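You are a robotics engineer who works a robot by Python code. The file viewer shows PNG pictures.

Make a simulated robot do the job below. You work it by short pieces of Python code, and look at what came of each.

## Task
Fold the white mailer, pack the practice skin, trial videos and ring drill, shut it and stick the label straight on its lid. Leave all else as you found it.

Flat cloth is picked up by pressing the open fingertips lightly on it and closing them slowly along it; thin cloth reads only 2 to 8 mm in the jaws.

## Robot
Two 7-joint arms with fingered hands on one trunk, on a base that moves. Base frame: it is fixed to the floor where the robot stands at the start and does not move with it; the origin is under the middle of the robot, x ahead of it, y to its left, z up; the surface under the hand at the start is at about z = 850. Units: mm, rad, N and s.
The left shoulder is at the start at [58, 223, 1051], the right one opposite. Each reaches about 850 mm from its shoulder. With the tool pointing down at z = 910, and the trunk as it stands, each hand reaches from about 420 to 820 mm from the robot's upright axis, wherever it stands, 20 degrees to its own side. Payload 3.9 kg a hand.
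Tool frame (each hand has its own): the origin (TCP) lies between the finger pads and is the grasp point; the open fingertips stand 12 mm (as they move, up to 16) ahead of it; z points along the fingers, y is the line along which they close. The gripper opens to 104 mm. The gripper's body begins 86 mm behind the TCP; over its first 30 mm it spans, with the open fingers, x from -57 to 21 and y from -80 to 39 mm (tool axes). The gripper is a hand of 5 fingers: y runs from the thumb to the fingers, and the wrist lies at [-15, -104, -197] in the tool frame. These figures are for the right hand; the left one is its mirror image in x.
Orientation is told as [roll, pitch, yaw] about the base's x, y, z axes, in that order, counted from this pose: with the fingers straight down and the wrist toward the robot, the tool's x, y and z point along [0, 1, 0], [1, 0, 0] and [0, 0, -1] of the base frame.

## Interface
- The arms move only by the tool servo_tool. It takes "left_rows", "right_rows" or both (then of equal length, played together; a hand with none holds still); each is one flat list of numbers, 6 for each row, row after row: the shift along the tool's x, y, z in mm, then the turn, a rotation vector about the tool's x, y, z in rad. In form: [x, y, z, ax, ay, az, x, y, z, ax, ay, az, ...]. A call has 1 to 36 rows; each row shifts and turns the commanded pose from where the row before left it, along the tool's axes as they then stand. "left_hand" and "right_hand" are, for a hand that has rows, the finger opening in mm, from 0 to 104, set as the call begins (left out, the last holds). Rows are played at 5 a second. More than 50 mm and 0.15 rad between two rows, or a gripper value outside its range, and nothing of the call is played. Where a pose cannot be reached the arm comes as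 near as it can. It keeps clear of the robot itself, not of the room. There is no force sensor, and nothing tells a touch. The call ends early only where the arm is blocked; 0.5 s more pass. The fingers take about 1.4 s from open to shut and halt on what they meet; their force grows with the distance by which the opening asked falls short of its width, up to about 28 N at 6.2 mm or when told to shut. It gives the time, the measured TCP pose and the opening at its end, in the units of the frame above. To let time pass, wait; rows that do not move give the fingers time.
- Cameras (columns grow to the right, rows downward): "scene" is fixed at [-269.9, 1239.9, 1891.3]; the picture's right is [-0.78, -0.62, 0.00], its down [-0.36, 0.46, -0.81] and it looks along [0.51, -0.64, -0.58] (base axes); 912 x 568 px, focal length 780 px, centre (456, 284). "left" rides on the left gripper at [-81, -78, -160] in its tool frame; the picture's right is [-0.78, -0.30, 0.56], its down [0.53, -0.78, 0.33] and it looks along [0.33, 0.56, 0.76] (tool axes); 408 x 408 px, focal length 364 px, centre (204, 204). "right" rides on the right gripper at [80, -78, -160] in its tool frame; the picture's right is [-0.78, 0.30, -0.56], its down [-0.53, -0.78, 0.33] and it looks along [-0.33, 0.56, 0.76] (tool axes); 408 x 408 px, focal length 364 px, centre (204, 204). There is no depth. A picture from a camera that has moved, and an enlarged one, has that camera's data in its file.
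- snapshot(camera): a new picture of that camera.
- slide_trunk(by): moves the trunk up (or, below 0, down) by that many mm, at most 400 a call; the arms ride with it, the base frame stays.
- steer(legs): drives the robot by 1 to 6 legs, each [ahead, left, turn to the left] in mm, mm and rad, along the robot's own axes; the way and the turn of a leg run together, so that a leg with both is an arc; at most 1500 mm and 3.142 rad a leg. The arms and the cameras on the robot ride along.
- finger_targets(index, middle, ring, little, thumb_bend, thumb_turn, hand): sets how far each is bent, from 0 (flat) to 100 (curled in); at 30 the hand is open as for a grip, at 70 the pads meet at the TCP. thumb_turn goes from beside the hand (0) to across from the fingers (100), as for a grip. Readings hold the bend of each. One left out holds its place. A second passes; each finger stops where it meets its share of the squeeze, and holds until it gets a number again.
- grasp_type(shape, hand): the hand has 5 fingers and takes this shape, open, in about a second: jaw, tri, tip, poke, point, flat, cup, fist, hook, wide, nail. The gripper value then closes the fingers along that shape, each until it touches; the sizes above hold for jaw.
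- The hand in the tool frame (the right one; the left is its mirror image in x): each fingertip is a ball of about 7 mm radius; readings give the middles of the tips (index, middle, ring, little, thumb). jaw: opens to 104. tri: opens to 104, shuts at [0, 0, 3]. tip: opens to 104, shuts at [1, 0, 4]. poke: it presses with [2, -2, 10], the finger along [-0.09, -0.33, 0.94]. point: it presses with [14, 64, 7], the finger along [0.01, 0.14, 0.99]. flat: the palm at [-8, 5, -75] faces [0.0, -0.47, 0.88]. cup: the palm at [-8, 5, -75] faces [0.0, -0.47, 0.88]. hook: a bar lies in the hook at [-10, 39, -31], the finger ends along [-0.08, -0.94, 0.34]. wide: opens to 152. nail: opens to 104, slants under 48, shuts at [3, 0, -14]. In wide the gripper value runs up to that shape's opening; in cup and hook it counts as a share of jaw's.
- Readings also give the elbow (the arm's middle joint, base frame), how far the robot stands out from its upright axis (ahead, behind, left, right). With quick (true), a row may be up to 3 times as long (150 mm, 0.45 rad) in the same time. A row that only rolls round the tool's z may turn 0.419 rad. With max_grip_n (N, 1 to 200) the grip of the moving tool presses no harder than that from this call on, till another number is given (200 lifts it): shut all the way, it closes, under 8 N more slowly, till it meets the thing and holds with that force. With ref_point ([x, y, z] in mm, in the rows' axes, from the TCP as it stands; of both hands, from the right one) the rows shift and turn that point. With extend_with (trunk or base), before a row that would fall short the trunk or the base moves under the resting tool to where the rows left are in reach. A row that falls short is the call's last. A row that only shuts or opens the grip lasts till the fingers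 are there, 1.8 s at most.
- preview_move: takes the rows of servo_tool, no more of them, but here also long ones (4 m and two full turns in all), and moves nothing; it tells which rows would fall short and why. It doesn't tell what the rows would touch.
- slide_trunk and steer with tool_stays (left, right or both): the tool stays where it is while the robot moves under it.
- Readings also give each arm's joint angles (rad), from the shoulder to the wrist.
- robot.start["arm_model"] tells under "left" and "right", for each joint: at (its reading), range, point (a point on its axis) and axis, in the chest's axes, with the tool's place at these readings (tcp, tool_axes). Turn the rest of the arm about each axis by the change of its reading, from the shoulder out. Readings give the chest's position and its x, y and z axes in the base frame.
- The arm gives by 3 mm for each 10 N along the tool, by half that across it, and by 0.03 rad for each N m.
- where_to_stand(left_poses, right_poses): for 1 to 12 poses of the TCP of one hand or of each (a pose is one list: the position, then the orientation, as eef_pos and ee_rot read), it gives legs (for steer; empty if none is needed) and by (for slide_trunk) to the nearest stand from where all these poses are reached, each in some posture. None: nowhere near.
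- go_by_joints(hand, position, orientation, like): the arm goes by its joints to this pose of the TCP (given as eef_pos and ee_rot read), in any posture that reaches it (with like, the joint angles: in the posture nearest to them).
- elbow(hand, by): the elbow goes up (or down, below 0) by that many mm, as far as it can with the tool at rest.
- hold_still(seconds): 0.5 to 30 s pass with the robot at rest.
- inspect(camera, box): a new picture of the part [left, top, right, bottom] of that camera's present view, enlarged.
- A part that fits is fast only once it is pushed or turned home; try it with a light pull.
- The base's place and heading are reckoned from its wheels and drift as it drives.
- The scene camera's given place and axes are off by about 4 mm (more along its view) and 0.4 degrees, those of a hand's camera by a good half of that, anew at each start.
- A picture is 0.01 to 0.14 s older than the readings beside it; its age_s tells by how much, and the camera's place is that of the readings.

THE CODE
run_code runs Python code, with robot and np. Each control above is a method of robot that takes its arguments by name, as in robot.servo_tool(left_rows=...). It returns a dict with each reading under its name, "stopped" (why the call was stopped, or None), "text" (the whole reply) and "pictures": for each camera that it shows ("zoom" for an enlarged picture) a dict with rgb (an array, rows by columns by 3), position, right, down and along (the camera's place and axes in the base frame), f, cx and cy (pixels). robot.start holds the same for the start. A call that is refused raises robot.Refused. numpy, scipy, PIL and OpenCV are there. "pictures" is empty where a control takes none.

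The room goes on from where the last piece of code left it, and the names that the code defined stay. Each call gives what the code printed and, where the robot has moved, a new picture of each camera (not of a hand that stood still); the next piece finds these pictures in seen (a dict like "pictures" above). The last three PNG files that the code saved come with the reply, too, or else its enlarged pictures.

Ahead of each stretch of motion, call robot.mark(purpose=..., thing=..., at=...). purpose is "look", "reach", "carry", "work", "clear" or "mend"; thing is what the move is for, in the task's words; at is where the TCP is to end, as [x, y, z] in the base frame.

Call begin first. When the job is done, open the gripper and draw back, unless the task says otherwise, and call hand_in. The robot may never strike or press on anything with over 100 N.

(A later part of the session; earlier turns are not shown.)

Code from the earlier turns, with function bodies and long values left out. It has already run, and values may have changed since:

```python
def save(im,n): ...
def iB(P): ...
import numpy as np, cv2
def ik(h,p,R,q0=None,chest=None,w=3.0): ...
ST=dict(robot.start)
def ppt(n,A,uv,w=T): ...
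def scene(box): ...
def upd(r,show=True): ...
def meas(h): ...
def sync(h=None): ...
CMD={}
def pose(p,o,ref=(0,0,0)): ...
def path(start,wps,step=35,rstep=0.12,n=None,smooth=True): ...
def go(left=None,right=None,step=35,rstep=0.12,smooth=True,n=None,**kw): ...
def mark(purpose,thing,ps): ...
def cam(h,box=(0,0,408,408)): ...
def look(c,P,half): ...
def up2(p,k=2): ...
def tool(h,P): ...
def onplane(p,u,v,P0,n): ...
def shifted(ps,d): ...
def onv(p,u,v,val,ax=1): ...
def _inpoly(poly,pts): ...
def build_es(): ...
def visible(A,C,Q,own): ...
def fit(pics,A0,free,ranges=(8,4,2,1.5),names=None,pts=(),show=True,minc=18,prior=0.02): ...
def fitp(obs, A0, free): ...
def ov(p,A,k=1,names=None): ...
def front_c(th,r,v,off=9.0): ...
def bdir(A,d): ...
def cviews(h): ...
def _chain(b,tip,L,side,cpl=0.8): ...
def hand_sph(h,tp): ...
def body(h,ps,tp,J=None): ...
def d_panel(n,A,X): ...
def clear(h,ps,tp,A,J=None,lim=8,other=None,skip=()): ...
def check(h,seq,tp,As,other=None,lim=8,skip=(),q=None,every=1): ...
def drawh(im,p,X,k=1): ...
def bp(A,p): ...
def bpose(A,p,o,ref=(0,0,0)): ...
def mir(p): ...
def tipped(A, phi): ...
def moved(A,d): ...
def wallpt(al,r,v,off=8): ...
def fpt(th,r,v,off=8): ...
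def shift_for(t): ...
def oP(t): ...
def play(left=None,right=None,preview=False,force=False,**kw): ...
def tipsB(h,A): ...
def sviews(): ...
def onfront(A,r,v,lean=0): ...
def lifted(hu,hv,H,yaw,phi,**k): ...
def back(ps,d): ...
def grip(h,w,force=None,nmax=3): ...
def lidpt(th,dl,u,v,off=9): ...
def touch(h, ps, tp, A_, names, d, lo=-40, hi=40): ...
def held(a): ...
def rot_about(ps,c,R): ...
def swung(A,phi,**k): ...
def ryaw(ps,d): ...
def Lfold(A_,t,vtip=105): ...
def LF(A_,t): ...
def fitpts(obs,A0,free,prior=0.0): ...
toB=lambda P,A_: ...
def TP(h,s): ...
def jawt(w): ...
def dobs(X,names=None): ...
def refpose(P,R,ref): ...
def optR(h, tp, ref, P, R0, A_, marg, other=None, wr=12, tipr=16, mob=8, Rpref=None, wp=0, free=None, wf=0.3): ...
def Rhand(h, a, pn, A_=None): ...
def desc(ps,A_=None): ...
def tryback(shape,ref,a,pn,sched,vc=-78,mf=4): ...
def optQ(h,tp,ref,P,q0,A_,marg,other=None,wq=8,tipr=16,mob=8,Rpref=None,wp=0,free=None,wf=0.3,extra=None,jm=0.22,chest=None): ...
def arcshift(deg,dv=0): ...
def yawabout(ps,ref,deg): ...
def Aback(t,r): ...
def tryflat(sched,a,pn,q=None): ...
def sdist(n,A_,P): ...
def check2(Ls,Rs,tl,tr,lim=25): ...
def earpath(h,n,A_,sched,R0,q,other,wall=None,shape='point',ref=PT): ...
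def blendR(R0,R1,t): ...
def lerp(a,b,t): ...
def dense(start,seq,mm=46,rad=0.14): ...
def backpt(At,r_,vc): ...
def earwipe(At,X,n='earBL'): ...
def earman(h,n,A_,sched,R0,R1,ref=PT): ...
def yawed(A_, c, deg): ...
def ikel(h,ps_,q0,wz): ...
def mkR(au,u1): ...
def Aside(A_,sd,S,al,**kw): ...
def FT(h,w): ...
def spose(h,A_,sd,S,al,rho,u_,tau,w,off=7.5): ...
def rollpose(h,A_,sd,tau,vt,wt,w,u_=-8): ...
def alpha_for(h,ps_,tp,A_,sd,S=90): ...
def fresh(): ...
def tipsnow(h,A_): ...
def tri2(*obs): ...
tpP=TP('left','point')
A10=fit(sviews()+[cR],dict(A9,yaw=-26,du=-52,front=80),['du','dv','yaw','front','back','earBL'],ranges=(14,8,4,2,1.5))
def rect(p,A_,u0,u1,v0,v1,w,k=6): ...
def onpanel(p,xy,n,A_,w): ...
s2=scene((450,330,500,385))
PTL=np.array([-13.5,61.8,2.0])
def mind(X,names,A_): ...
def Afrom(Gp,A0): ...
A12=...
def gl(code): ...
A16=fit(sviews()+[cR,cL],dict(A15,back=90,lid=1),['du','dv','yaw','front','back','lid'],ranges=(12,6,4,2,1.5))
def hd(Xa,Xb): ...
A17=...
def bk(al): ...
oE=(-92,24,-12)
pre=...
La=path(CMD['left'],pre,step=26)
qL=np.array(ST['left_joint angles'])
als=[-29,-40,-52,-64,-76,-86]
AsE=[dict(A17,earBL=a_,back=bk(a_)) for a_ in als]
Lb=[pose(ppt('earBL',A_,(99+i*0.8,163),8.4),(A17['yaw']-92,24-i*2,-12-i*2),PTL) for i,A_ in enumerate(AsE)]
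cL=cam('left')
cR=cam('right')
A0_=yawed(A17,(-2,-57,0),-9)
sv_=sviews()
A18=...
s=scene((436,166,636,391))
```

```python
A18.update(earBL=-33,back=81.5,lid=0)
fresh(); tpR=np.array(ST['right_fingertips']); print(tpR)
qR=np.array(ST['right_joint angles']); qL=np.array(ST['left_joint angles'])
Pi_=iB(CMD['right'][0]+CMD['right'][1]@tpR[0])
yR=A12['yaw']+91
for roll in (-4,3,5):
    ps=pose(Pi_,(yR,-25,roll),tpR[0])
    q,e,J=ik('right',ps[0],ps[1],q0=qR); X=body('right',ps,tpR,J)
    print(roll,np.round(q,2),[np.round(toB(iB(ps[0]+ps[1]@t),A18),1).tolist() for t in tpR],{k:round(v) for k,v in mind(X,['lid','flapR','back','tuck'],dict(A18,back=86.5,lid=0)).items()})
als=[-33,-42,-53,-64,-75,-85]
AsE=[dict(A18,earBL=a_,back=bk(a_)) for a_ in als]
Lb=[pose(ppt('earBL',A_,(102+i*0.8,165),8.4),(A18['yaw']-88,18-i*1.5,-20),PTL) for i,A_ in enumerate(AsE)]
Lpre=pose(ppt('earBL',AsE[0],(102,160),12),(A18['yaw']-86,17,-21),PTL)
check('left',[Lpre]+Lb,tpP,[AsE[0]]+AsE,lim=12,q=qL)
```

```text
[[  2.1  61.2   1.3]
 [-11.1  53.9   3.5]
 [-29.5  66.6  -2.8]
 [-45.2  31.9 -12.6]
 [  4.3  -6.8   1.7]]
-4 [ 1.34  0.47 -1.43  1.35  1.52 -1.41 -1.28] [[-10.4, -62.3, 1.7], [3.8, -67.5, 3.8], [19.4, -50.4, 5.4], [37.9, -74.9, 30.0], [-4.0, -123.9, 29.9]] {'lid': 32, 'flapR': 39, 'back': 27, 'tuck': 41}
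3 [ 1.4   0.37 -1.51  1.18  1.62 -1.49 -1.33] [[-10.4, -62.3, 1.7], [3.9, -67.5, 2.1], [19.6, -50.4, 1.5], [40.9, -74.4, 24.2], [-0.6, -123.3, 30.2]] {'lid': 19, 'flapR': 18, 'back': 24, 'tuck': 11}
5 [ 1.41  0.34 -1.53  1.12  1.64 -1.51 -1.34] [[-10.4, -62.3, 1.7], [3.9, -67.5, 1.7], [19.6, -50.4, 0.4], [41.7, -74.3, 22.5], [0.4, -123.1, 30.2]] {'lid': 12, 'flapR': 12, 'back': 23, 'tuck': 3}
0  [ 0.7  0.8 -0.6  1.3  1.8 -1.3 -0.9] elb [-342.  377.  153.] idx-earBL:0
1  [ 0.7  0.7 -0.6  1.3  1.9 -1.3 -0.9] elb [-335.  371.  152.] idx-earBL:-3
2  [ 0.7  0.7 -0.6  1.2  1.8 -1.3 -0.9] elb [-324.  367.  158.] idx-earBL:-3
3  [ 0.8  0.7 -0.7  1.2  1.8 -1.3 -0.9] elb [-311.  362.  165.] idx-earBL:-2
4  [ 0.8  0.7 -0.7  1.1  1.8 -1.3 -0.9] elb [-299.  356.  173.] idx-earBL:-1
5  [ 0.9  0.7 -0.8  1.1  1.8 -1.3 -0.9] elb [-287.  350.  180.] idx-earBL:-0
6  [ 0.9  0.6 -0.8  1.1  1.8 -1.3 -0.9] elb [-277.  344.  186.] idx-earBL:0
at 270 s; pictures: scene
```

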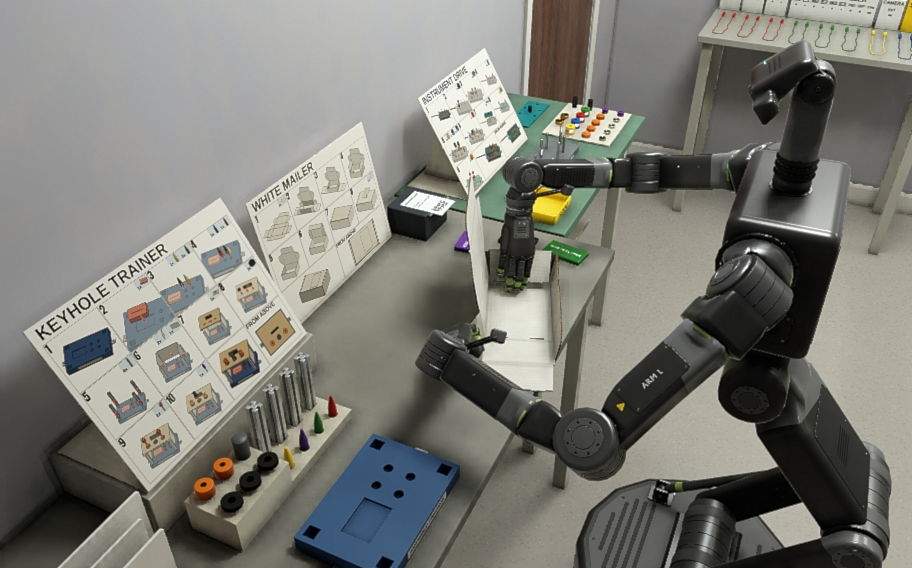

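```python
Rr=pose(Pi_,(yR,-25,4),tpR[0])
Lb=[pose(ppt('earBL',A_,(102+i*0.8,165),8.4),(A18['yaw']-86,20-i*1.5,-6-i*1.5),PTL) for i,A_ in enumerate(AsE)]
Lpre=pose(ppt('earBL',AsE[0],(102,158),13),(A18['yaw']-84,19,-11),PTL)
Lpre0=lerp(CMD['left'],Lpre,.5)
check('left',[Lpre0,Lpre]+Lb,tpP,[AsE[0]]*2+AsE,lim=12,q=qL)
mark('mend','back-left ear of the mailer',Lb[-1])
play(left=dense(CMD['left'],[Lpre0,Lpre]),right=[lerp(CMD['right'],Rr,.5),Rr])
print(tipsB('right',A18))
play(left=dense(CMD['left'],Lb[:4]))
cL=cam('left'); cR=cam('right')
A19=fit(sviews()+[cR,cL],dict(A18,back=85,earBL=-62),['du','dv','yaw','front','back','lid','earBL'],ranges=(14,10,6,4,2,1.5))
s=scene((436,166,636,391)); save(ov(s,A19),'s0.png'); save(np.hstack([ov(cL,A19,2),ov(cR,A19,2)]),'o.png')
print(tipsB('right',A19),tipsB('left',A19))
```

```text
0  [ 0.6  0.8 -0.6  1.5  1.8 -1.1 -0.8] elb [-355.  384.  150.] idx-earBL:0
1  [ 0.5  0.8 -0.5  1.5  1.7 -1.1 -0.9] elb [-371.  386.  141.] idx-earBL:5
2  [ 0.5  0.8 -0.4  1.5  1.7 -1.1 -1. ] elb [-371.  381.  137.] idx-earBL:0
3  [ 0.6  0.8 -0.5  1.4  1.7 -1.2 -1. ] elb [-358.  377.  140.] idx-earBL:0
4  [ 0.6  0.7 -0.5  1.4  1.7 -1.2 -0.9] elb [-343.  372.  146.] idx-earBL:0
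5  [ 0.7  0.7 -0.6  1.3  1.7 -1.2 -0.9] elb [-328.  367.  154.] idx-earBL:0
6  [ 0.8  0.7 -0.6  1.3  1.7 -1.2 -0.9] elb [-314.  361.  161.] idx-earBL:0
7  [ 0.8  0.7 -0.7  1.2  1.7 -1.2 -0.9] elb [-301.  355.  169.] idx-earBL:0
NOTE ["left joints allow a turn about the tool's z of: [2.269, -3.491]", "right joints allow a turn about the tool's z of: [3.316, -1.745]"]
t 271.7
left [-38.8 154.9  11.2] point 96.1  err [-0.5  0.2  1.4] [ 0.2 -0.3 -0.1] q [ 0.57  0.84 -0.58  1.51  1.8  -1.05 -0.88] elb [-366.  396.  158.]
right [   4.4 -185.9   37. ] fingers 53.9  err [3.1 1.9 8.4] [ 2.1 -0.4  0.2] q [ 1.21  0.33 -1.12  1.16  1.35 -1.7  -1.37] elb [-203. -373.  228.]
[[-7, -61, 12], [8, -67, 11], [23, -49, 11], [43, -75, 35], [3, -124, 38]]
NOTE ["left joints allow a turn about the tool's z of: [1.92, -3.665]"]
t 272.9
left [ -5.9 156.   13.7] point 96.1  err [-2.   3.  -0.9] [-0.1 -0.4 -0.3] q [ 0.72  0.75 -0.63  1.34  1.76 -1.17 -0.92] elb [-331.  373.  160.]
right [   5.2 -184.6   36.3] fingers 52.9  err [3.9 3.1 7.7] [ 2.2 -0.5 -0.1] q [ 1.21  0.33 -1.12  1.17  1.34 -1.7  -1.36] elb [-203. -373.  228.]
{'du': -37.9, 'dv': -77.4, 'yaw': 18.1, 'front': 81.7, 'back': 94.9, 'lid': -2.6, 'earBL': -36.8} n 484 inl 403 med 0.34
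[[-9, -62, 11], [5, -68, 11], [22, -48, 12], [43, -72, 35], [5, -124, 37]] [[99, 154, 30], [120, 237, 65], [134, 242, 67], [146, 245, 68], [95, 187, 49]]
at 273 s; pictures: scene, right, left, s0.png, o.png
```

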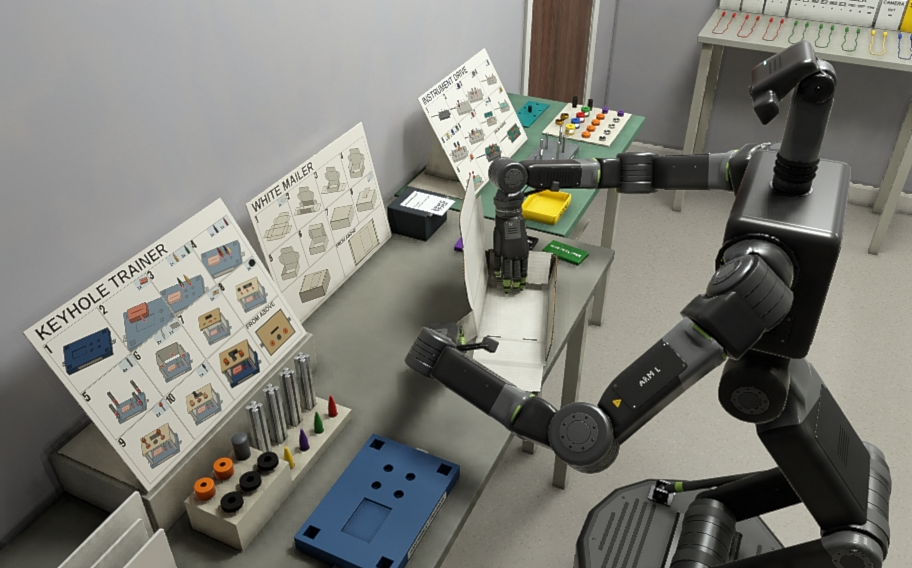

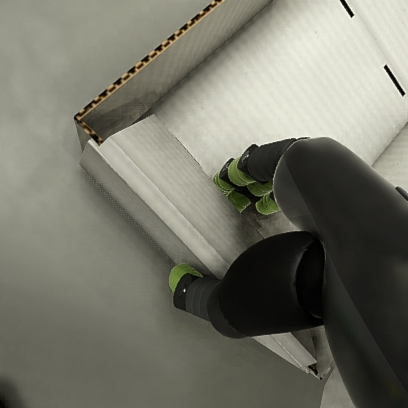

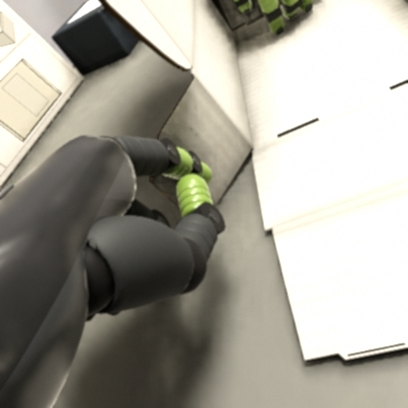

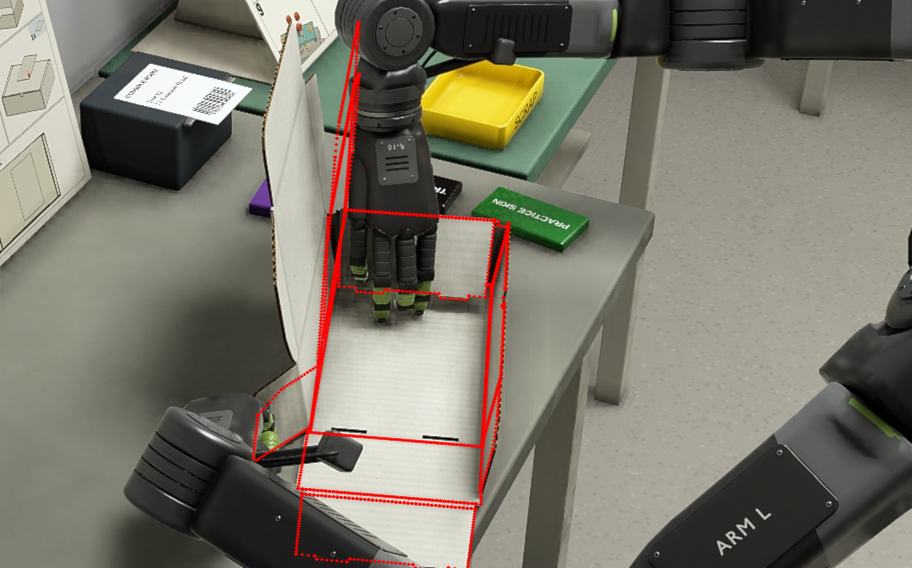

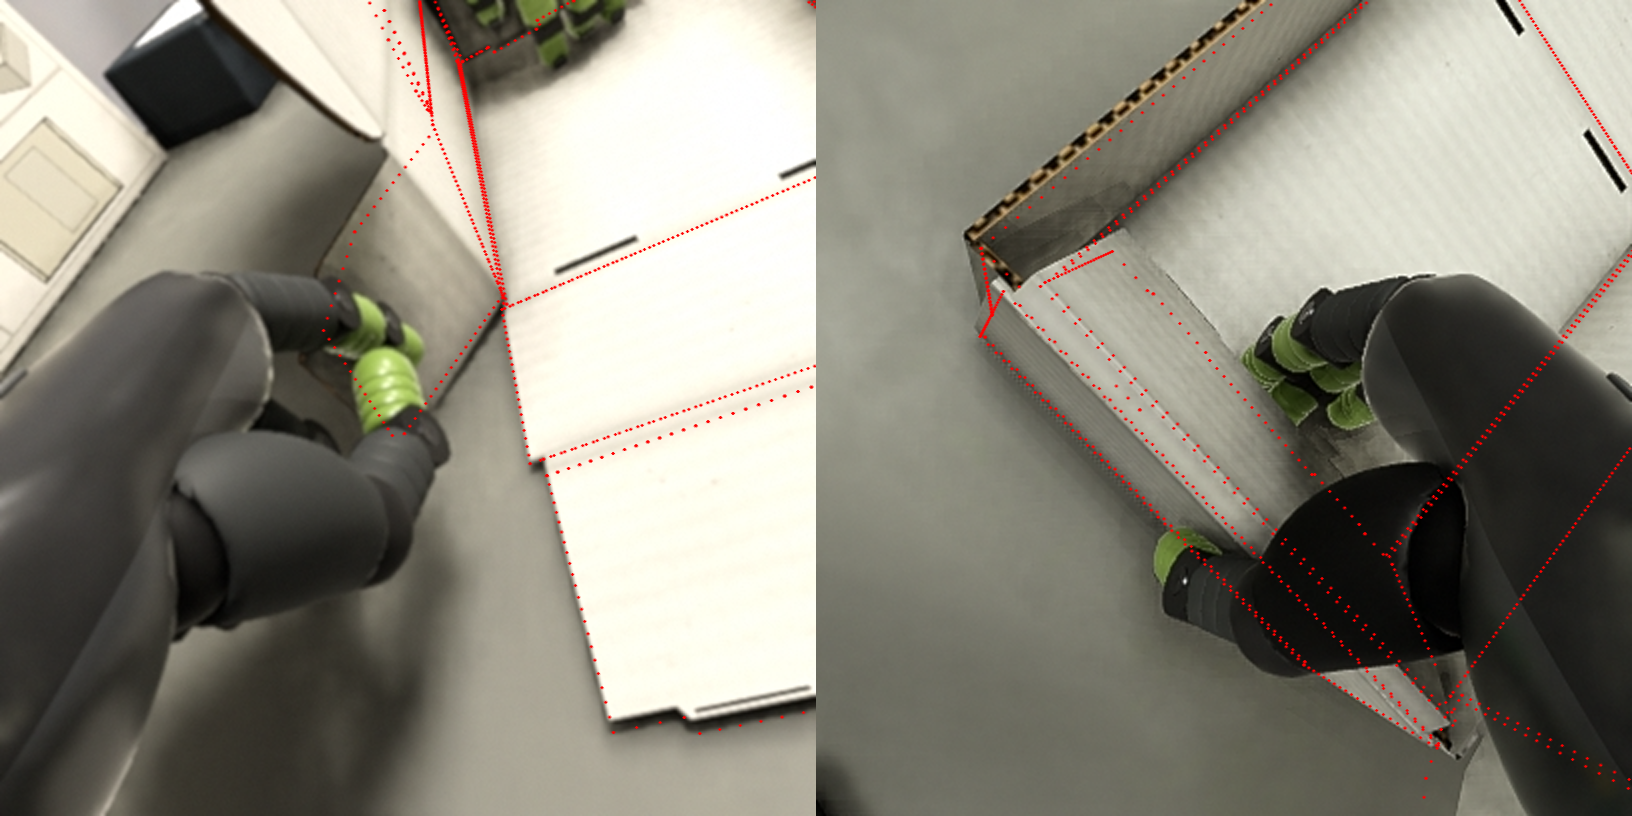

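```python
sv_=sviews()
for b0 in (80,84):
    A19=fit(sv_+[cR,cL],dict(A19,back=b0,lid=0,earBL=-42,flapL=5,roll=0,pitch=0,dw=1),['du','dv','yaw','front','back','lid','earBL','flapL','roll','pitch','dw'],ranges=(8,6,4,2,1.5))
s=scene((436,166,636,391)); save(ov(s,A19),'s0.png'); save(np.hstack([ov(cL,A19,2),ov(cR,A19,2)]),'o.png')
print(tipsB('right',A19),tipsB('left',A19))
```

```text
{'du': -37.7, 'dv': -78.1, 'yaw': 18.1, 'front': 81.6, 'back': 80.4, 'lid': 1.3, 'earBL': -41.2, 'flapL': 5.7, 'roll': 0.1, 'pitch': 0.1, 'dw': 0.1} n 584 inl 552 med 0.25
{'du': -37.7, 'dv': -78.0, 'yaw': 18.1, 'front': 81.6, 'back': 80.4, 'lid': 1.3, 'earBL': -41.2, 'flapL': 5.7, 'roll': 0.1, 'pitch': 0.1, 'dw': 0.1} n 585 inl 552 med 0.24
[[-9, -62, 11], [5, -67, 11], [22, -48, 12], [43, -71, 35], [5, -123, 37]] [[99, 155, 30], [120, 238, 65], [134, 243, 67], [146, 246, 68], [94, 188, 49]]
at 273 s; pictures: s0.png, o.png
```

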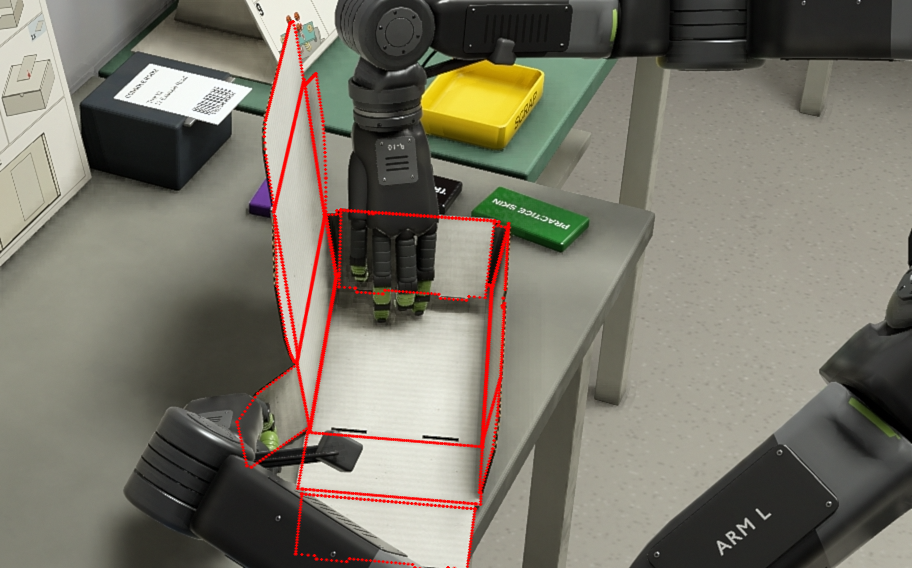

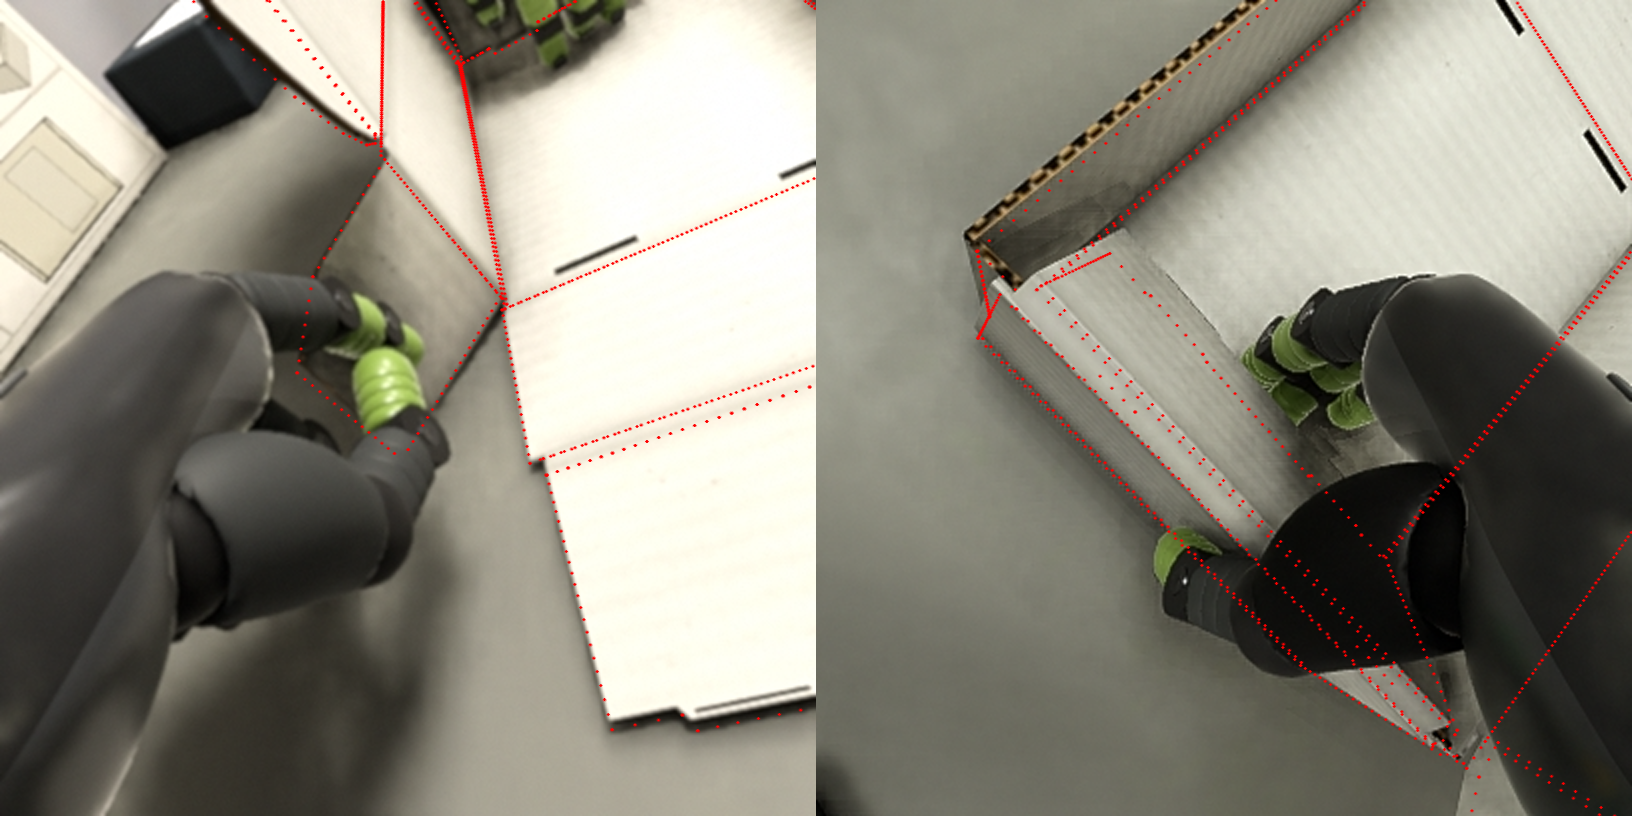

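```python
c1=cam('left',(190,130,270,230)); save(cv2.resize(c1['rgb'],None,fx=2,fy=2,interpolation=cv2.INTER_CUBIC),'l0.png')
s=scene((440,290,500,360)); save(s['rgb'],'s0.png')
for xy in ((535,378),(262,490),(250,478),(272,318),(385,222),(575,131),(577,123)):
    print(xy,np.round(onpanel(s2,xy,'front',A10,0.8),1))
```

```text
(535, 378) [-68.8 113.2]
(262, 490) [-72.  176.6]
(250, 478) [-77.5 179.9]
(272, 318) [-124.3  180.2]
(385, 222) [-138.6  156.9]
(575, 131) [-141.4  114.5]
(577, 123) [-143.6  114.3]
at 273 s; pictures: l0.png, s0.png
```

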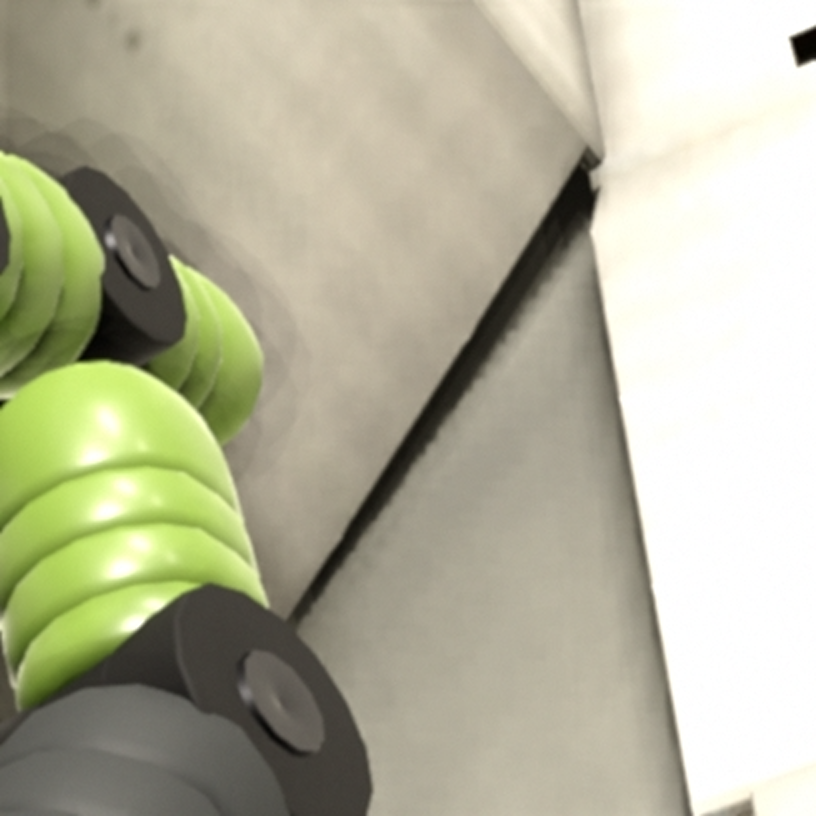

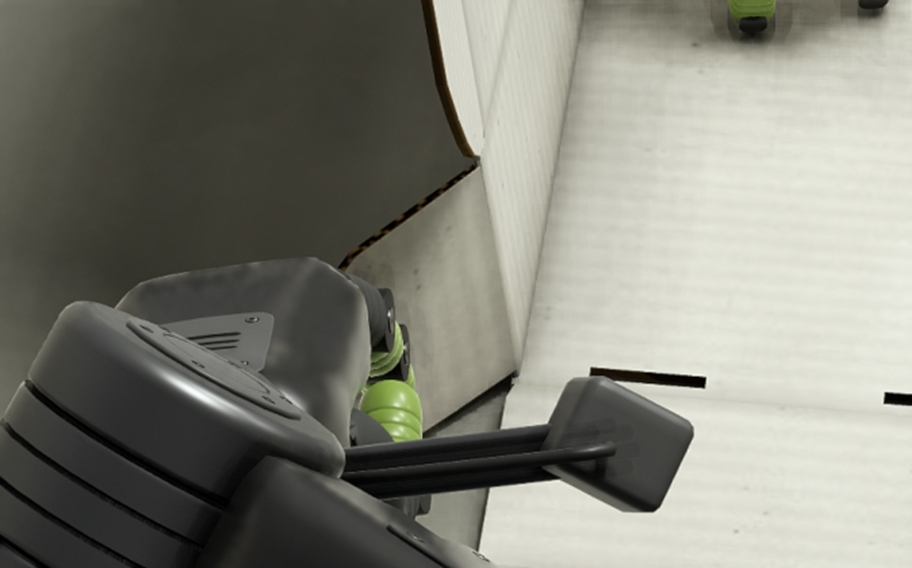

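```python
A19.update(roll=0,pitch=0,dw=1)
qL=np.array(ST['left_joint angles'])
oB=(-95,0,-35)
A19r=dict(A19,earBL=-34)
wp=[bpose(A19,(91,165,56),(-88,12,-14),PTL),bpose(A19,(100,164,84),(-91,7,-24),PTL),bpose(A19,(110,128,86),(-94,2,-33),PTL),bpose(A19,(99,92,65),oB,PTL)]
La=path(CMD['left'],wp,step=22)
check('left',La,tpP,A19r,lim=8,q=qL)
Lb=[bpose(A19,(u_,92,64),oB,PTL) for u_ in (92,86,81,78.5)]
check('left',Lb,tpP,[dict(A19r,back=b_) for b_ in (80.4,84,88,90)],lim=8,q=qL)
fresh(); Rm=meas('right'); _,_,JR=ik('right',Rm[0],Rm[1],q0=np.array(ST['right_joint angles']))
XR=body('right',Rm,np.array(ST['right_fingertips']),JR)
for b_ in (86,88,90): print(b_,{k:round(v) for k,v in mind(XR,['lid','flapR','back','tuck'],dict(A19,back=b_)).items()})
save(np.zeros((8,8,3),np.uint8),'o.png')
```

```text
0  [ 0.8  0.8 -0.7  1.3  1.8 -1.3 -0.9] elb [-317.  377.  179.] 
1  [ 1.   0.8 -0.8  1.2  1.9 -1.4 -0.9] elb [-294.  374.  204.] 
2  [ 1.1  0.7 -1.   1.   2.  -1.5 -0.9] elb [-264.  359.  232.] 
3  [ 1.3  0.6 -1.1  0.8  2.  -1.6 -1. ] elb [-230.  323.  254.] 
4  [ 1.4  0.3 -1.2  0.3  2.  -1.8 -1.1] elb [-190.  243.  277.] 
5 IKERR 5 [ 1.4  0.2 -1.1  0.2  1.9 -1.8 -1.2] elb [-182.  213.  281.] 
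6 IKERR 9 [ 1.4  0.2 -1.1  0.1  1.9 -1.8 -1.2] elb [-182.  199.  275.] 
0 IKERR 4 [ 1.3  0.2 -1.   0.2  1.8 -1.8 -1.1] elb [-182.  201.  272.] idx-back:3 idx-lid:3
1  [ 1.3  0.2 -1.1  0.3  1.9 -1.8 -1.1] elb [-187.  217.  264.] idx-back:1 idx-lid:2
2  [ 1.3  0.3 -1.2  0.4  2.  -1.7 -1. ] elb [-192.  236.  259.] idx-back:1 idx-lid:3
3  [ 1.3  0.3 -1.2  0.5  2.  -1.7 -1. ] elb [-194.  243.  258.] idx-back:0 idx-lid:2
86 {'lid': 14, 'flapR': 13, 'back': 23, 'tuck': 7}
88 {'lid': 7, 'flapR': 6, 'back': 22, 'tuck': -1}
90 {'lid': 0, 'flapR': -1, 'back': 20, 'tuck': -8}
at 273 s; pictures: scene, o.png
```

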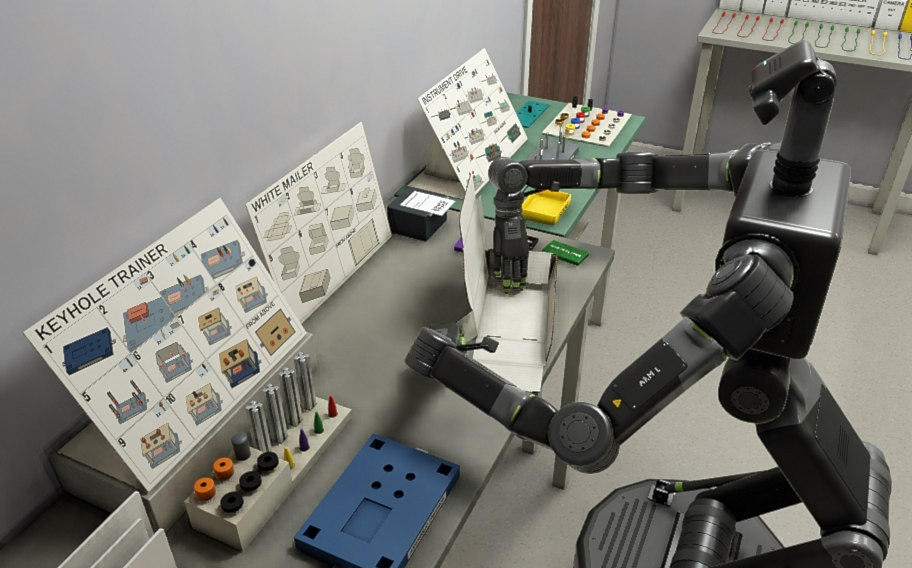

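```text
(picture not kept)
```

```python
res=[]
for (hh,vv) in ((134,103),(150,102),(162,108)):
 for yaw in (-65,-75,-85,-95):
  for tilt in (-10,0,10,20):
    for roll in (-15,-25,-35,-45):
      dm=[];q4=[]
      for bk_ in (80.4,90):
        A_=dict(A19r,back=bk_,lid=1)
        n_='back' if hh<142 else 'lid'
        ps=pose(ppt(n_,A_,(hh,vv),-7.5),(A19['yaw']+yaw,tilt,roll),PTL)
        q,e,J=ik('left',ps[0],ps[1],q0=qL)
        XL_=body('left',ps,tpP,J); tipc=iB(ps[0]+ps[1]@PTL); m=np.linalg.norm(XL_[:,:3]-tipc,axis=1)>20
        d=mind(XL_[m],['flapL','lid','earBL','back','tuck'],A_); dm.append(round(min(d.values()))); q4.append(round(q[3],2) if e<1 else 0)
      if min(q4)>0.55 and min(dm)>=3: res.append((min(dm),hh,vv,yaw,tilt,roll,dm,q4))
res.sort(key=lambda r_:(r_[1],-r_[0]))
for r_ in res: print(r_)
```

```text
(6, 134, 103, -75, -10, -35, [6, 9], [np.float64(0.86), np.float64(0.94)])
(6, 134, 103, -95, -10, -25, [6, 9], [np.float64(0.62), np.float64(0.74)])
(6, 134, 103, -95, 0, -25, [6, 10], [np.float64(0.75), np.float64(0.85)])
(5, 134, 103, -65, -10, -45, [5, 5], [np.float64(0.89), np.float64(0.97)])
(5, 134, 103, -85, -10, -25, [5, 10], [np.float64(0.89), np.float64(0.97)])
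(4, 134, 103, -65, 20, -45, [5, 4], [np.float64(1.4), np.float64(1.45)])
(4, 134, 103, -85, 0, -35, [8, 4], [np.float64(0.76), np.float64(0.86)])
(4, 134, 103, -95, 10, -25, [7, 4], [np.float64(0.84), np.float64(0.93)])
(3, 134, 103, -75, 0, -35, [3, 4], [np.float64(1.04), np.float64(1.12)])
(3, 134, 103, -75, 20, -25, [3, 3], [np.float64(1.4), np.float64(1.46)])
(3, 134, 103, -75, 20, -35, [3, 3], [np.float64(1.29), np.float64(1.34)])
(3, 134, 103, -85, 0, -25, [3, 8], [np.float64(1.02), np.float64(1.09)])
(3, 134, 103, -95, -10, -15, [3, 6], [np.float64(0.97), np.float64(1.05)])
(3, 134, 103, -95, 0, -15, [3, 6], [np.float64(1.03), np.float64(1.1)])
(3, 134, 103, -95, 10, -15, [3, 7], [np.float64(1.06), np.float64(1.14)])
(9, 150, 102, -85, 0, -35, [9, 13], [np.float64(0.76), np.float64(0.88)])
(7, 150, 102, -95, 0, -25, [7, 10], [np.float64(0.75), np.float64(0.87)])
(7, 150, 102, -95, 10, -25, [7, 10], [np.float64(0.85), np.float64(0.96)])
(7, 150, 102, -95, 20, -25, [7, 7], [np.float64(0.92), np.float64(1.02)])
(6, 150, 102, -75, 0, -45, [6, 9], [np.float64(0.83), np.float64(0.94)])
(6, 150, 102, -85, 10, -35, [6, 9], [np.float64(0.93), np.float64(1.03)])
(6, 150, 102, -85, 10, -45, [9, 6], [np.float64(0.7), np.float64(0.83)])
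(6, 150, 102, -95, -10, -25, [6, 9], [np.float64(0.61), np.float64(0.76)])
(5, 150, 102, -85, -10, -25, [5, 10], [np.float64(0.88), np.float64(0.99)])
(4, 150, 102, -75, -10, -35, [4, 9], [np.float64(0.86), np.float64(0.97)])
(4, 150, 102, -85, 0, -25, [4, 8], [np.float64(1.02), np.float64(1.11)])
(4, 150, 102, -95, 10, -15, [4, 7], [np.float64(1.07), np.float64(1.16)])
(4, 150, 102, -95, 20, -15, [4, 7], [np.float64(1.08), np.float64(1.17)])
(3, 150, 102, -85, 20, -35, [3, 3], [np.float64(1.05), np.float64(1.14)])
(3, 150, 102, -95, -10, -15, [3, 6], [np.float64(0.96), np.float64(1.06)])
(3, 150, 102, -95, 0, -15, [3, 6], [np.float64(1.03), np.float64(1.12)])
(3, 150, 102, -95, 20, -35, [8, 3], [np.float64(0.72), np.float64(0.85)])
(10, 162, 108, -85, 10, -45, [10, 13], [np.float64(0.72), np.float64(0.87)])
(10, 162, 108, -95, 10, -35, [10, 13], [np.float64(0.58), np.float64(0.76)])
(10, 162, 108, -95, 20, -35, [10, 13], [np.float64(0.74), np.float64(0.88)])
(9, 162, 108, -85, 0, -35, [9, 13], [np.float64(0.78), np.float64(0.91)])
(7, 162, 108, -95, 0, -25, [7, 10], [np.float64(0.76), np.float64(0.9)])
(7, 162, 108, -95, 10, -25, [7, 10], [np.float64(0.86), np.float64(0.99)])
(7, 162, 108, -95, 20, -25, [7, 10], [np.float64(0.93), np.float64(1.05)])
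(6, 162, 108, -75, 0, -45, [6, 9], [np.float64(0.85), np.float64(0.97)])
(6, 162, 108, -85, 10, -35, [6, 10], [np.float64(0.94), np.float64(1.06)])
(6, 162, 108, -85, 20, -45, [6, 8], [np.float64(0.92), np.float64(1.04)])
(6, 162, 108, -95, -10, -25, [6, 9], [np.float64(0.62), np.float64(0.79)])
(5, 162, 108, -85, -10, -25, [5, 10], [np.float64(0.89), np.float64(1.01)])
(4, 162, 108, -75, -10, -35, [4, 10], [np.float64(0.87), np.float64(0.99)])
(4, 162, 108, -85, 0, -25, [4, 9], [np.float64(1.03), np.float64(1.13)])
(4, 162, 108, -95, 10, -15, [4, 7], [np.float64(1.08), np.float64(1.18)])
(4, 162, 108, -95, 20, -15, [4, 7], [np.float64(1.09), np.float64(1.19)])
(3, 162, 108, -85, 10, -25, [3, 6], [np.float64(1.13), np.float64(1.23)])
(3, 162, 108, -85, 20, -35, [3, 6], [np.float64(1.07), np.float64(1.17)])
(3, 162, 108, -95, -10, -15, [3, 6], [np.float64(0.97), np.float64(1.08)])
(3, 162, 108, -95, 0, -15, [3, 7], [np.float64(1.04), np.float64(1.14)])
at 273 s; pictures: none, as the robot has not moved
```

```python
oB=(-88,8,-30)
wp=[bpose(A19,(91,165,56),(-88,12,-12),PTL),bpose(A19,(100,164,84),(-88,10,-20),PTL),bpose(A19,(109,130,88),(-88,8,-28),PTL),bpose(A19,(100,102,79),oB,PTL)]
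La=path(CMD['left'],wp,step=24)
check('left',La,tpP,A19r,lim=6,q=qL)
Lb=[bpose(A19,(u_,102,79),oB,PTL) for u_ in (93,87,82,78.5)]
Rr=pose(Pi_+np.array([0,0,1.5]),(yR,-25,-3),tpR[0])
mark('mend','back wall of the mailer',Lb[-1])
Rs=[lerp(CMD['right'],Rr,t) for t in np.linspace(0,1,len(La)+1)[1:]]
play(left=La+Lb,right=Rs+[Rr]*len(Lb))
cL=cam('left'); cR=cam('right')
A20=fit(sviews()+[cR,cL],dict(A19,back=89,earBL=-34,lid=1),['du','dv','yaw','front','back','lid','earBL'],ranges=(14,10,6,4,2,1.5))
s=scene((436,166,636,391)); save(ov(s,A20),'s0.png'); save(np.hstack([ov(cL,A20,2),ov(cR,A20,2)]),'o.png')
print(tipsB('right',A20),tipsB('left',A20))
```

```text
0  [ 0.8  0.8 -0.7  1.3  1.8 -1.3 -0.9] elb [-319.  379.  178.] 
1  [ 0.9  0.8 -0.8  1.2  1.9 -1.4 -0.9] elb [-303.  379.  199.] 
2  [ 1.   0.7 -0.9  1.1  1.9 -1.4 -0.9] elb [-280.  369.  219.] 
3  [ 1.1  0.7 -1.   1.   2.  -1.5 -0.9] elb [-254.  345.  231.] 
4  [ 1.2  0.6 -1.   0.9  2.  -1.5 -0.9] elb [-238.  325.  234.] 
5  [ 1.2  0.5 -1.   0.9  2.  -1.5 -0.8] elb [-235.  315.  228.] 
NOTE ["left joints allow a turn about the tool's z of: [0.524, -3.142]", "right joints allow a turn about the tool's z of: [3.491, -1.92]"]
t 275.2
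left [ -9.1 105.5  67.3] point 96.1  err [-1.1  1.6  0.8] [ 0.2  0.2 -0.1] q [ 1.02  0.56 -0.78  1.06  1.82 -1.53 -0.7 ] elb [-254.  324.  197.]
right [   1.5 -186.9   35.8] fingers 51.5  err [3.1 2.6 5.4] [1.1 0.3 0.3] q [ 1.17  0.41 -1.11  1.33  1.33 -1.62 -1.32] elb [-216. -404.  221.]
{'du': -39.8, 'dv': -76.3, 'yaw': 18.0, 'front': 82.4, 'back': 86.8, 'lid': 1.1, 'earBL': -34.7} n 563 inl 457 med 0.38
[[-9, -63, 11], [7, -68, 11], [19, -51, 11], [40, -75, 38], [4, -124, 36]] [[80, 100, 81], [122, 180, 111], [137, 183, 108], [149, 184, 105], [86, 136, 101]]
at 275 s; pictures: scene, right, left, s0.png, o.png
```

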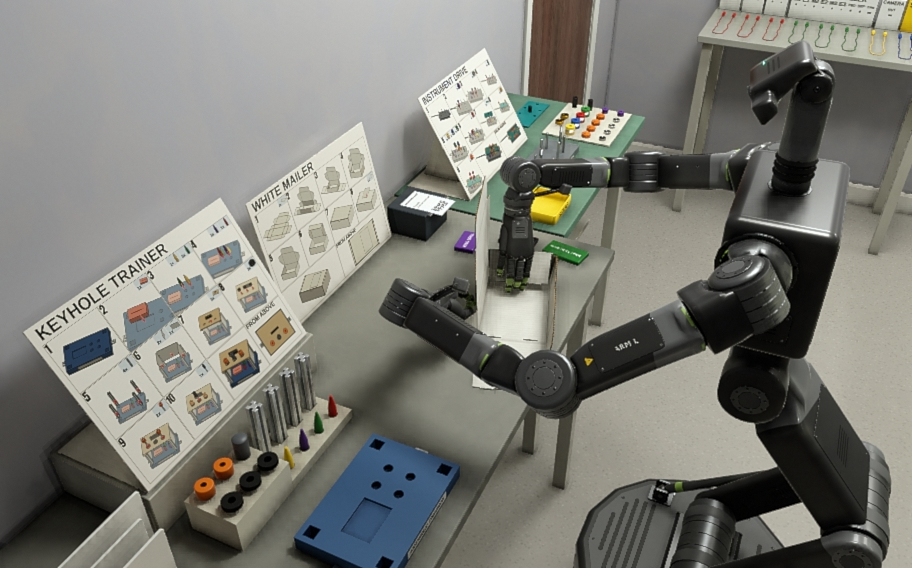

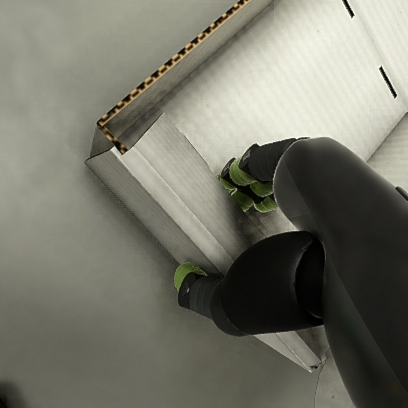

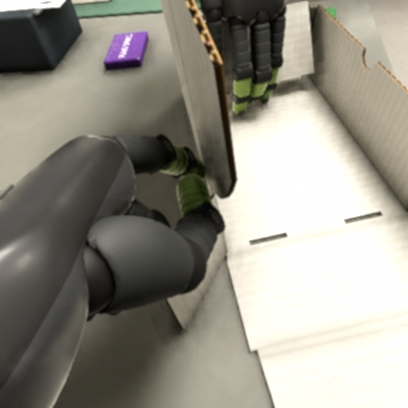

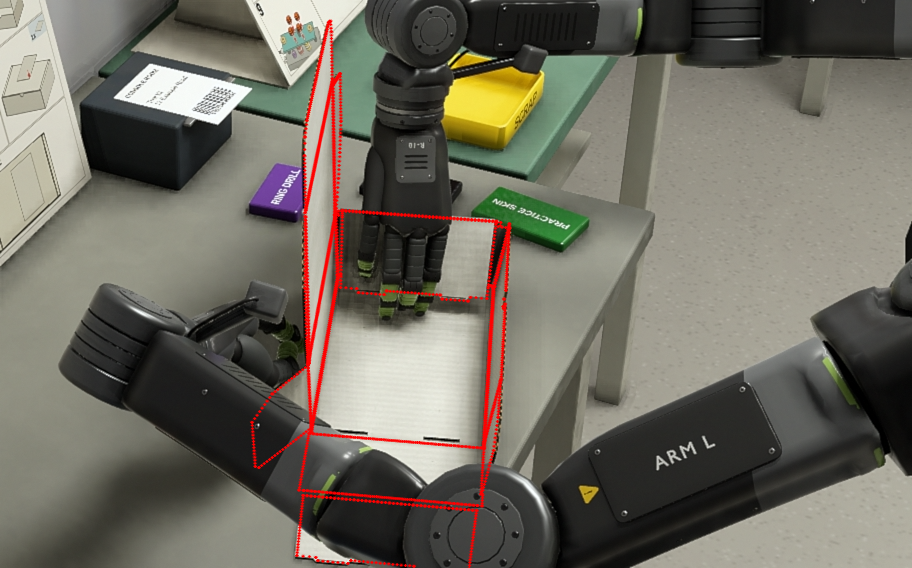

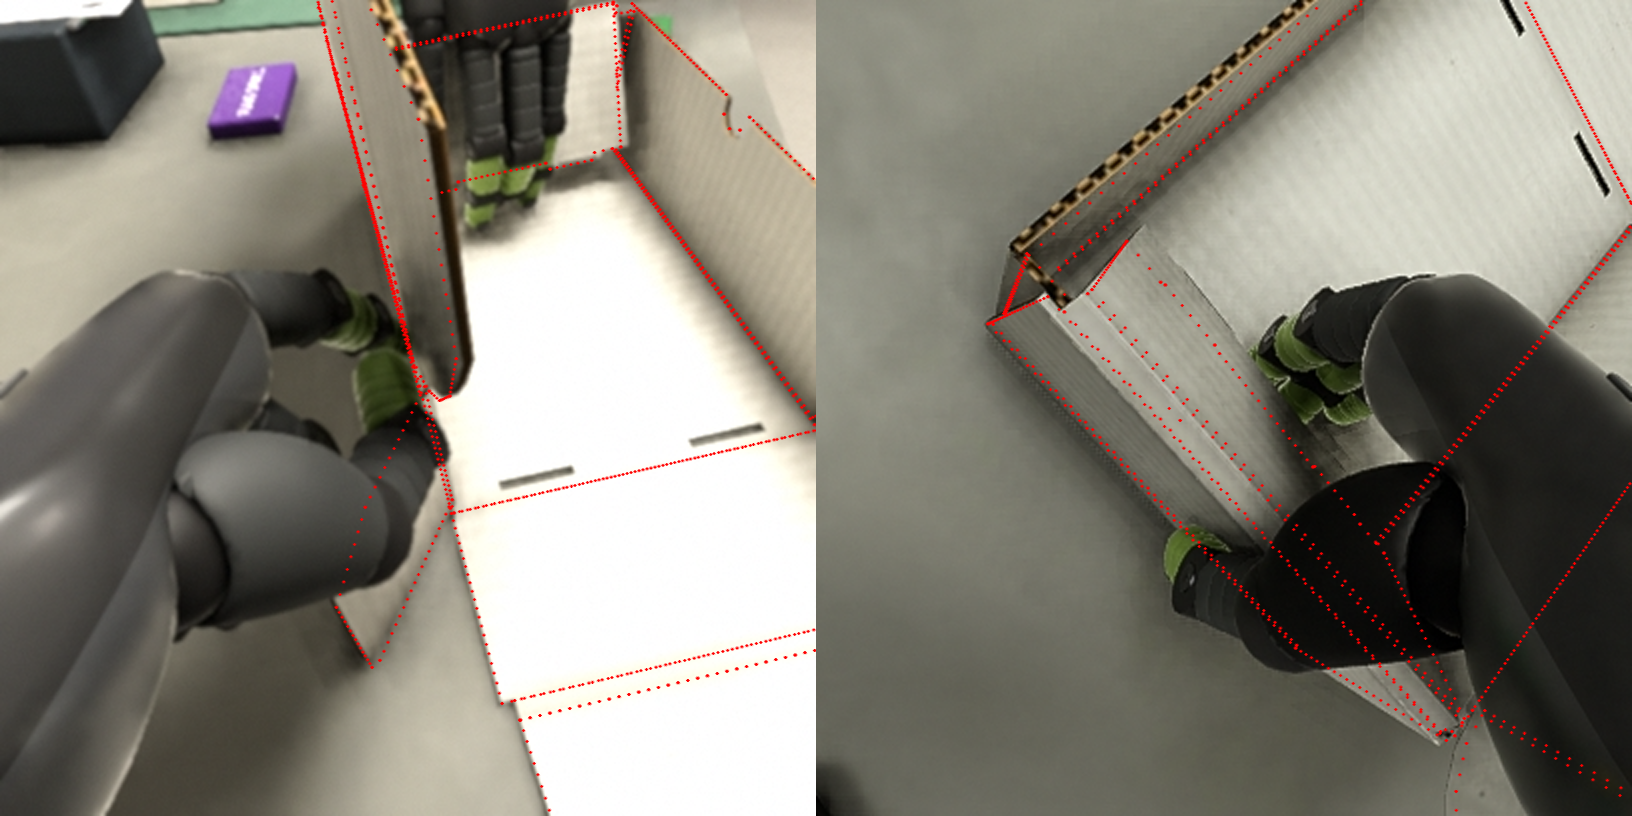

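```python
play(left=[shifted(CMD['left'],bdir(A20,(-3.5,0,0)))])
mark('work','right inner wall of the mailer',CMD['right'])
upd(robot.finger_targets(hand='right',little=80))
print(ST['right_bend'],tipsB('right',A20))
s=scene((466,226,576,295)); save(s['rgb'],'s0.png')
```

```text
NOTE ["left joints allow a turn about the tool's z of: [0.698, -3.142]"]
t 275.9
left [-12.1 103.7  68.5] point 96.1  err [-0.7  0.9  2. ] [0.3 0.2 0.1] q [ 1.01  0.57 -0.78  1.08  1.83 -1.52 -0.69] elb [-258.  327.  196.]
right [   1.5 -186.9   35.7] fingers 51.5  err [3.1 2.6 5.3] [1.1 0.3 0.3] q [ 1.17  0.41 -1.11  1.33  1.33 -1.62 -1.32] elb [-216. -404.  221.]
t 276.8
left [-12.1 103.7  68.4] point 0.0  err [-0.7  0.9  1.9] [0.3 0.2 0.1] q [ 1.01  0.57 -0.78  1.08  1.83 -1.52 -0.7 ] elb [-258.  327.  196.]
right [   1.5 -186.9   35.7] fingers 51.5  err [3.1 2.6 5.3] [1.1 0.3 0.3] q [ 1.17  0.41 -1.11  1.33  1.33 -1.62 -1.32] elb [-216. -404.  221.]
[30.0, 34.0, 25.0, 54.0, 72.0, 100.0] [[-9, -63, 11], [7, -68, 11], [19, -51, 11], [41, -77, 38], [4, -124, 36]]
at 277 s; pictures: scene, left, s0.png
```

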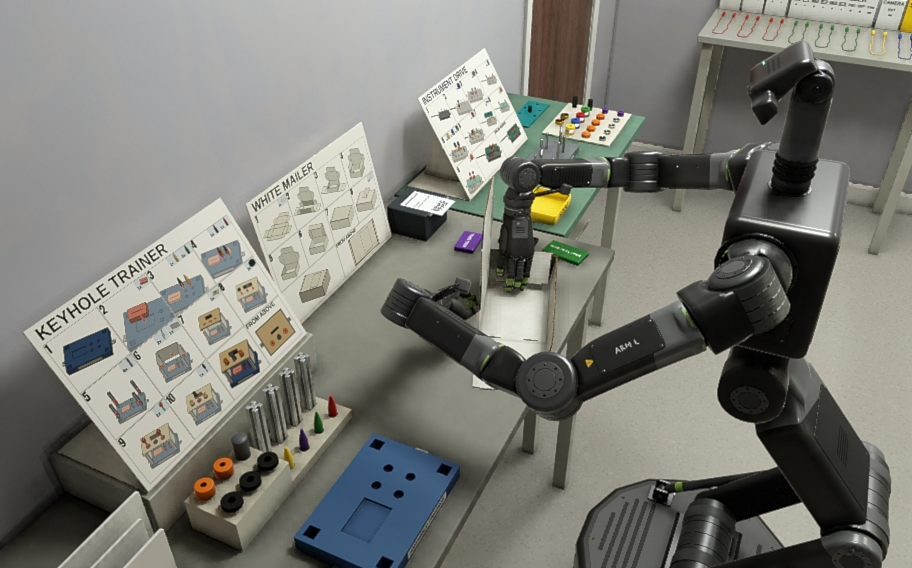

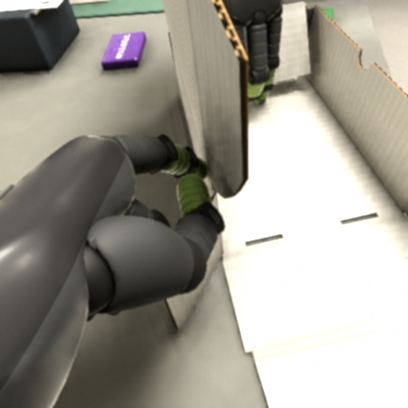

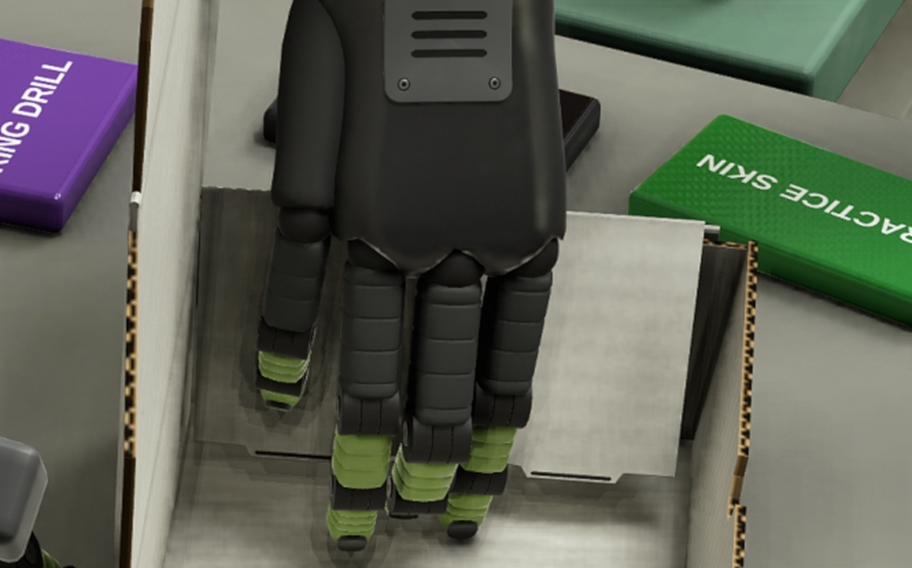

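```python
upd(robot.finger_targets(hand='right',thumb_bend=71,little=55),show=False)
play(right=[shifted(CMD['right'],(0,0,-0.5))],max_grip_n=200)
upd(robot.finger_targets(hand='right',little=80))
print(ST['right_bend'],tipsB('right',A20))
s=scene((466,226,576,295)); save(s['rgb'],'s0.png')
```

```text
NOTE ["right joints allow a turn about the tool's z of: [3.491, -1.92]"]
t 278.9
left [-12.1 103.5  68.8] point 95.9  err [-0.8  0.7  2.3] [ 0.2  0.2 -0. ] q [ 1.01  0.57 -0.78  1.08  1.83 -1.52 -0.7 ] elb [-254.  325.  194.]
right [   1.  -185.9   34.9] fingers 52.9  err [2.6 3.5 5. ] [1.3 0.5 0.4] q [ 1.17  0.41 -1.11  1.32  1.33 -1.62 -1.33] elb [-216. -404.  221.]
t 280.0
left [-12.4 103.9  68.6] point 0.0  err [-1.   1.   2.1] [ 0.2  0.2 -0. ] q [ 1.01  0.57 -0.78  1.08  1.83 -1.52 -0.7 ] elb [-254.  325.  194.]
right [   0.6 -185.2   34.8] fingers 52.9  err [2.2 4.2 4.9] [1.1 0.3 0.4] q [ 1.17  0.41 -1.11  1.33  1.33 -1.62 -1.33] elb [-216. -404.  221.]
[30.0, 34.0, 25.0, 61.0, 69.0, 100.0] [[-9, -63, 8], [5, -66, 10], [19, -49, 10], [40, -84, 39], [4, -123, 35]]
at 280 s; pictures: scene, s0.png
```

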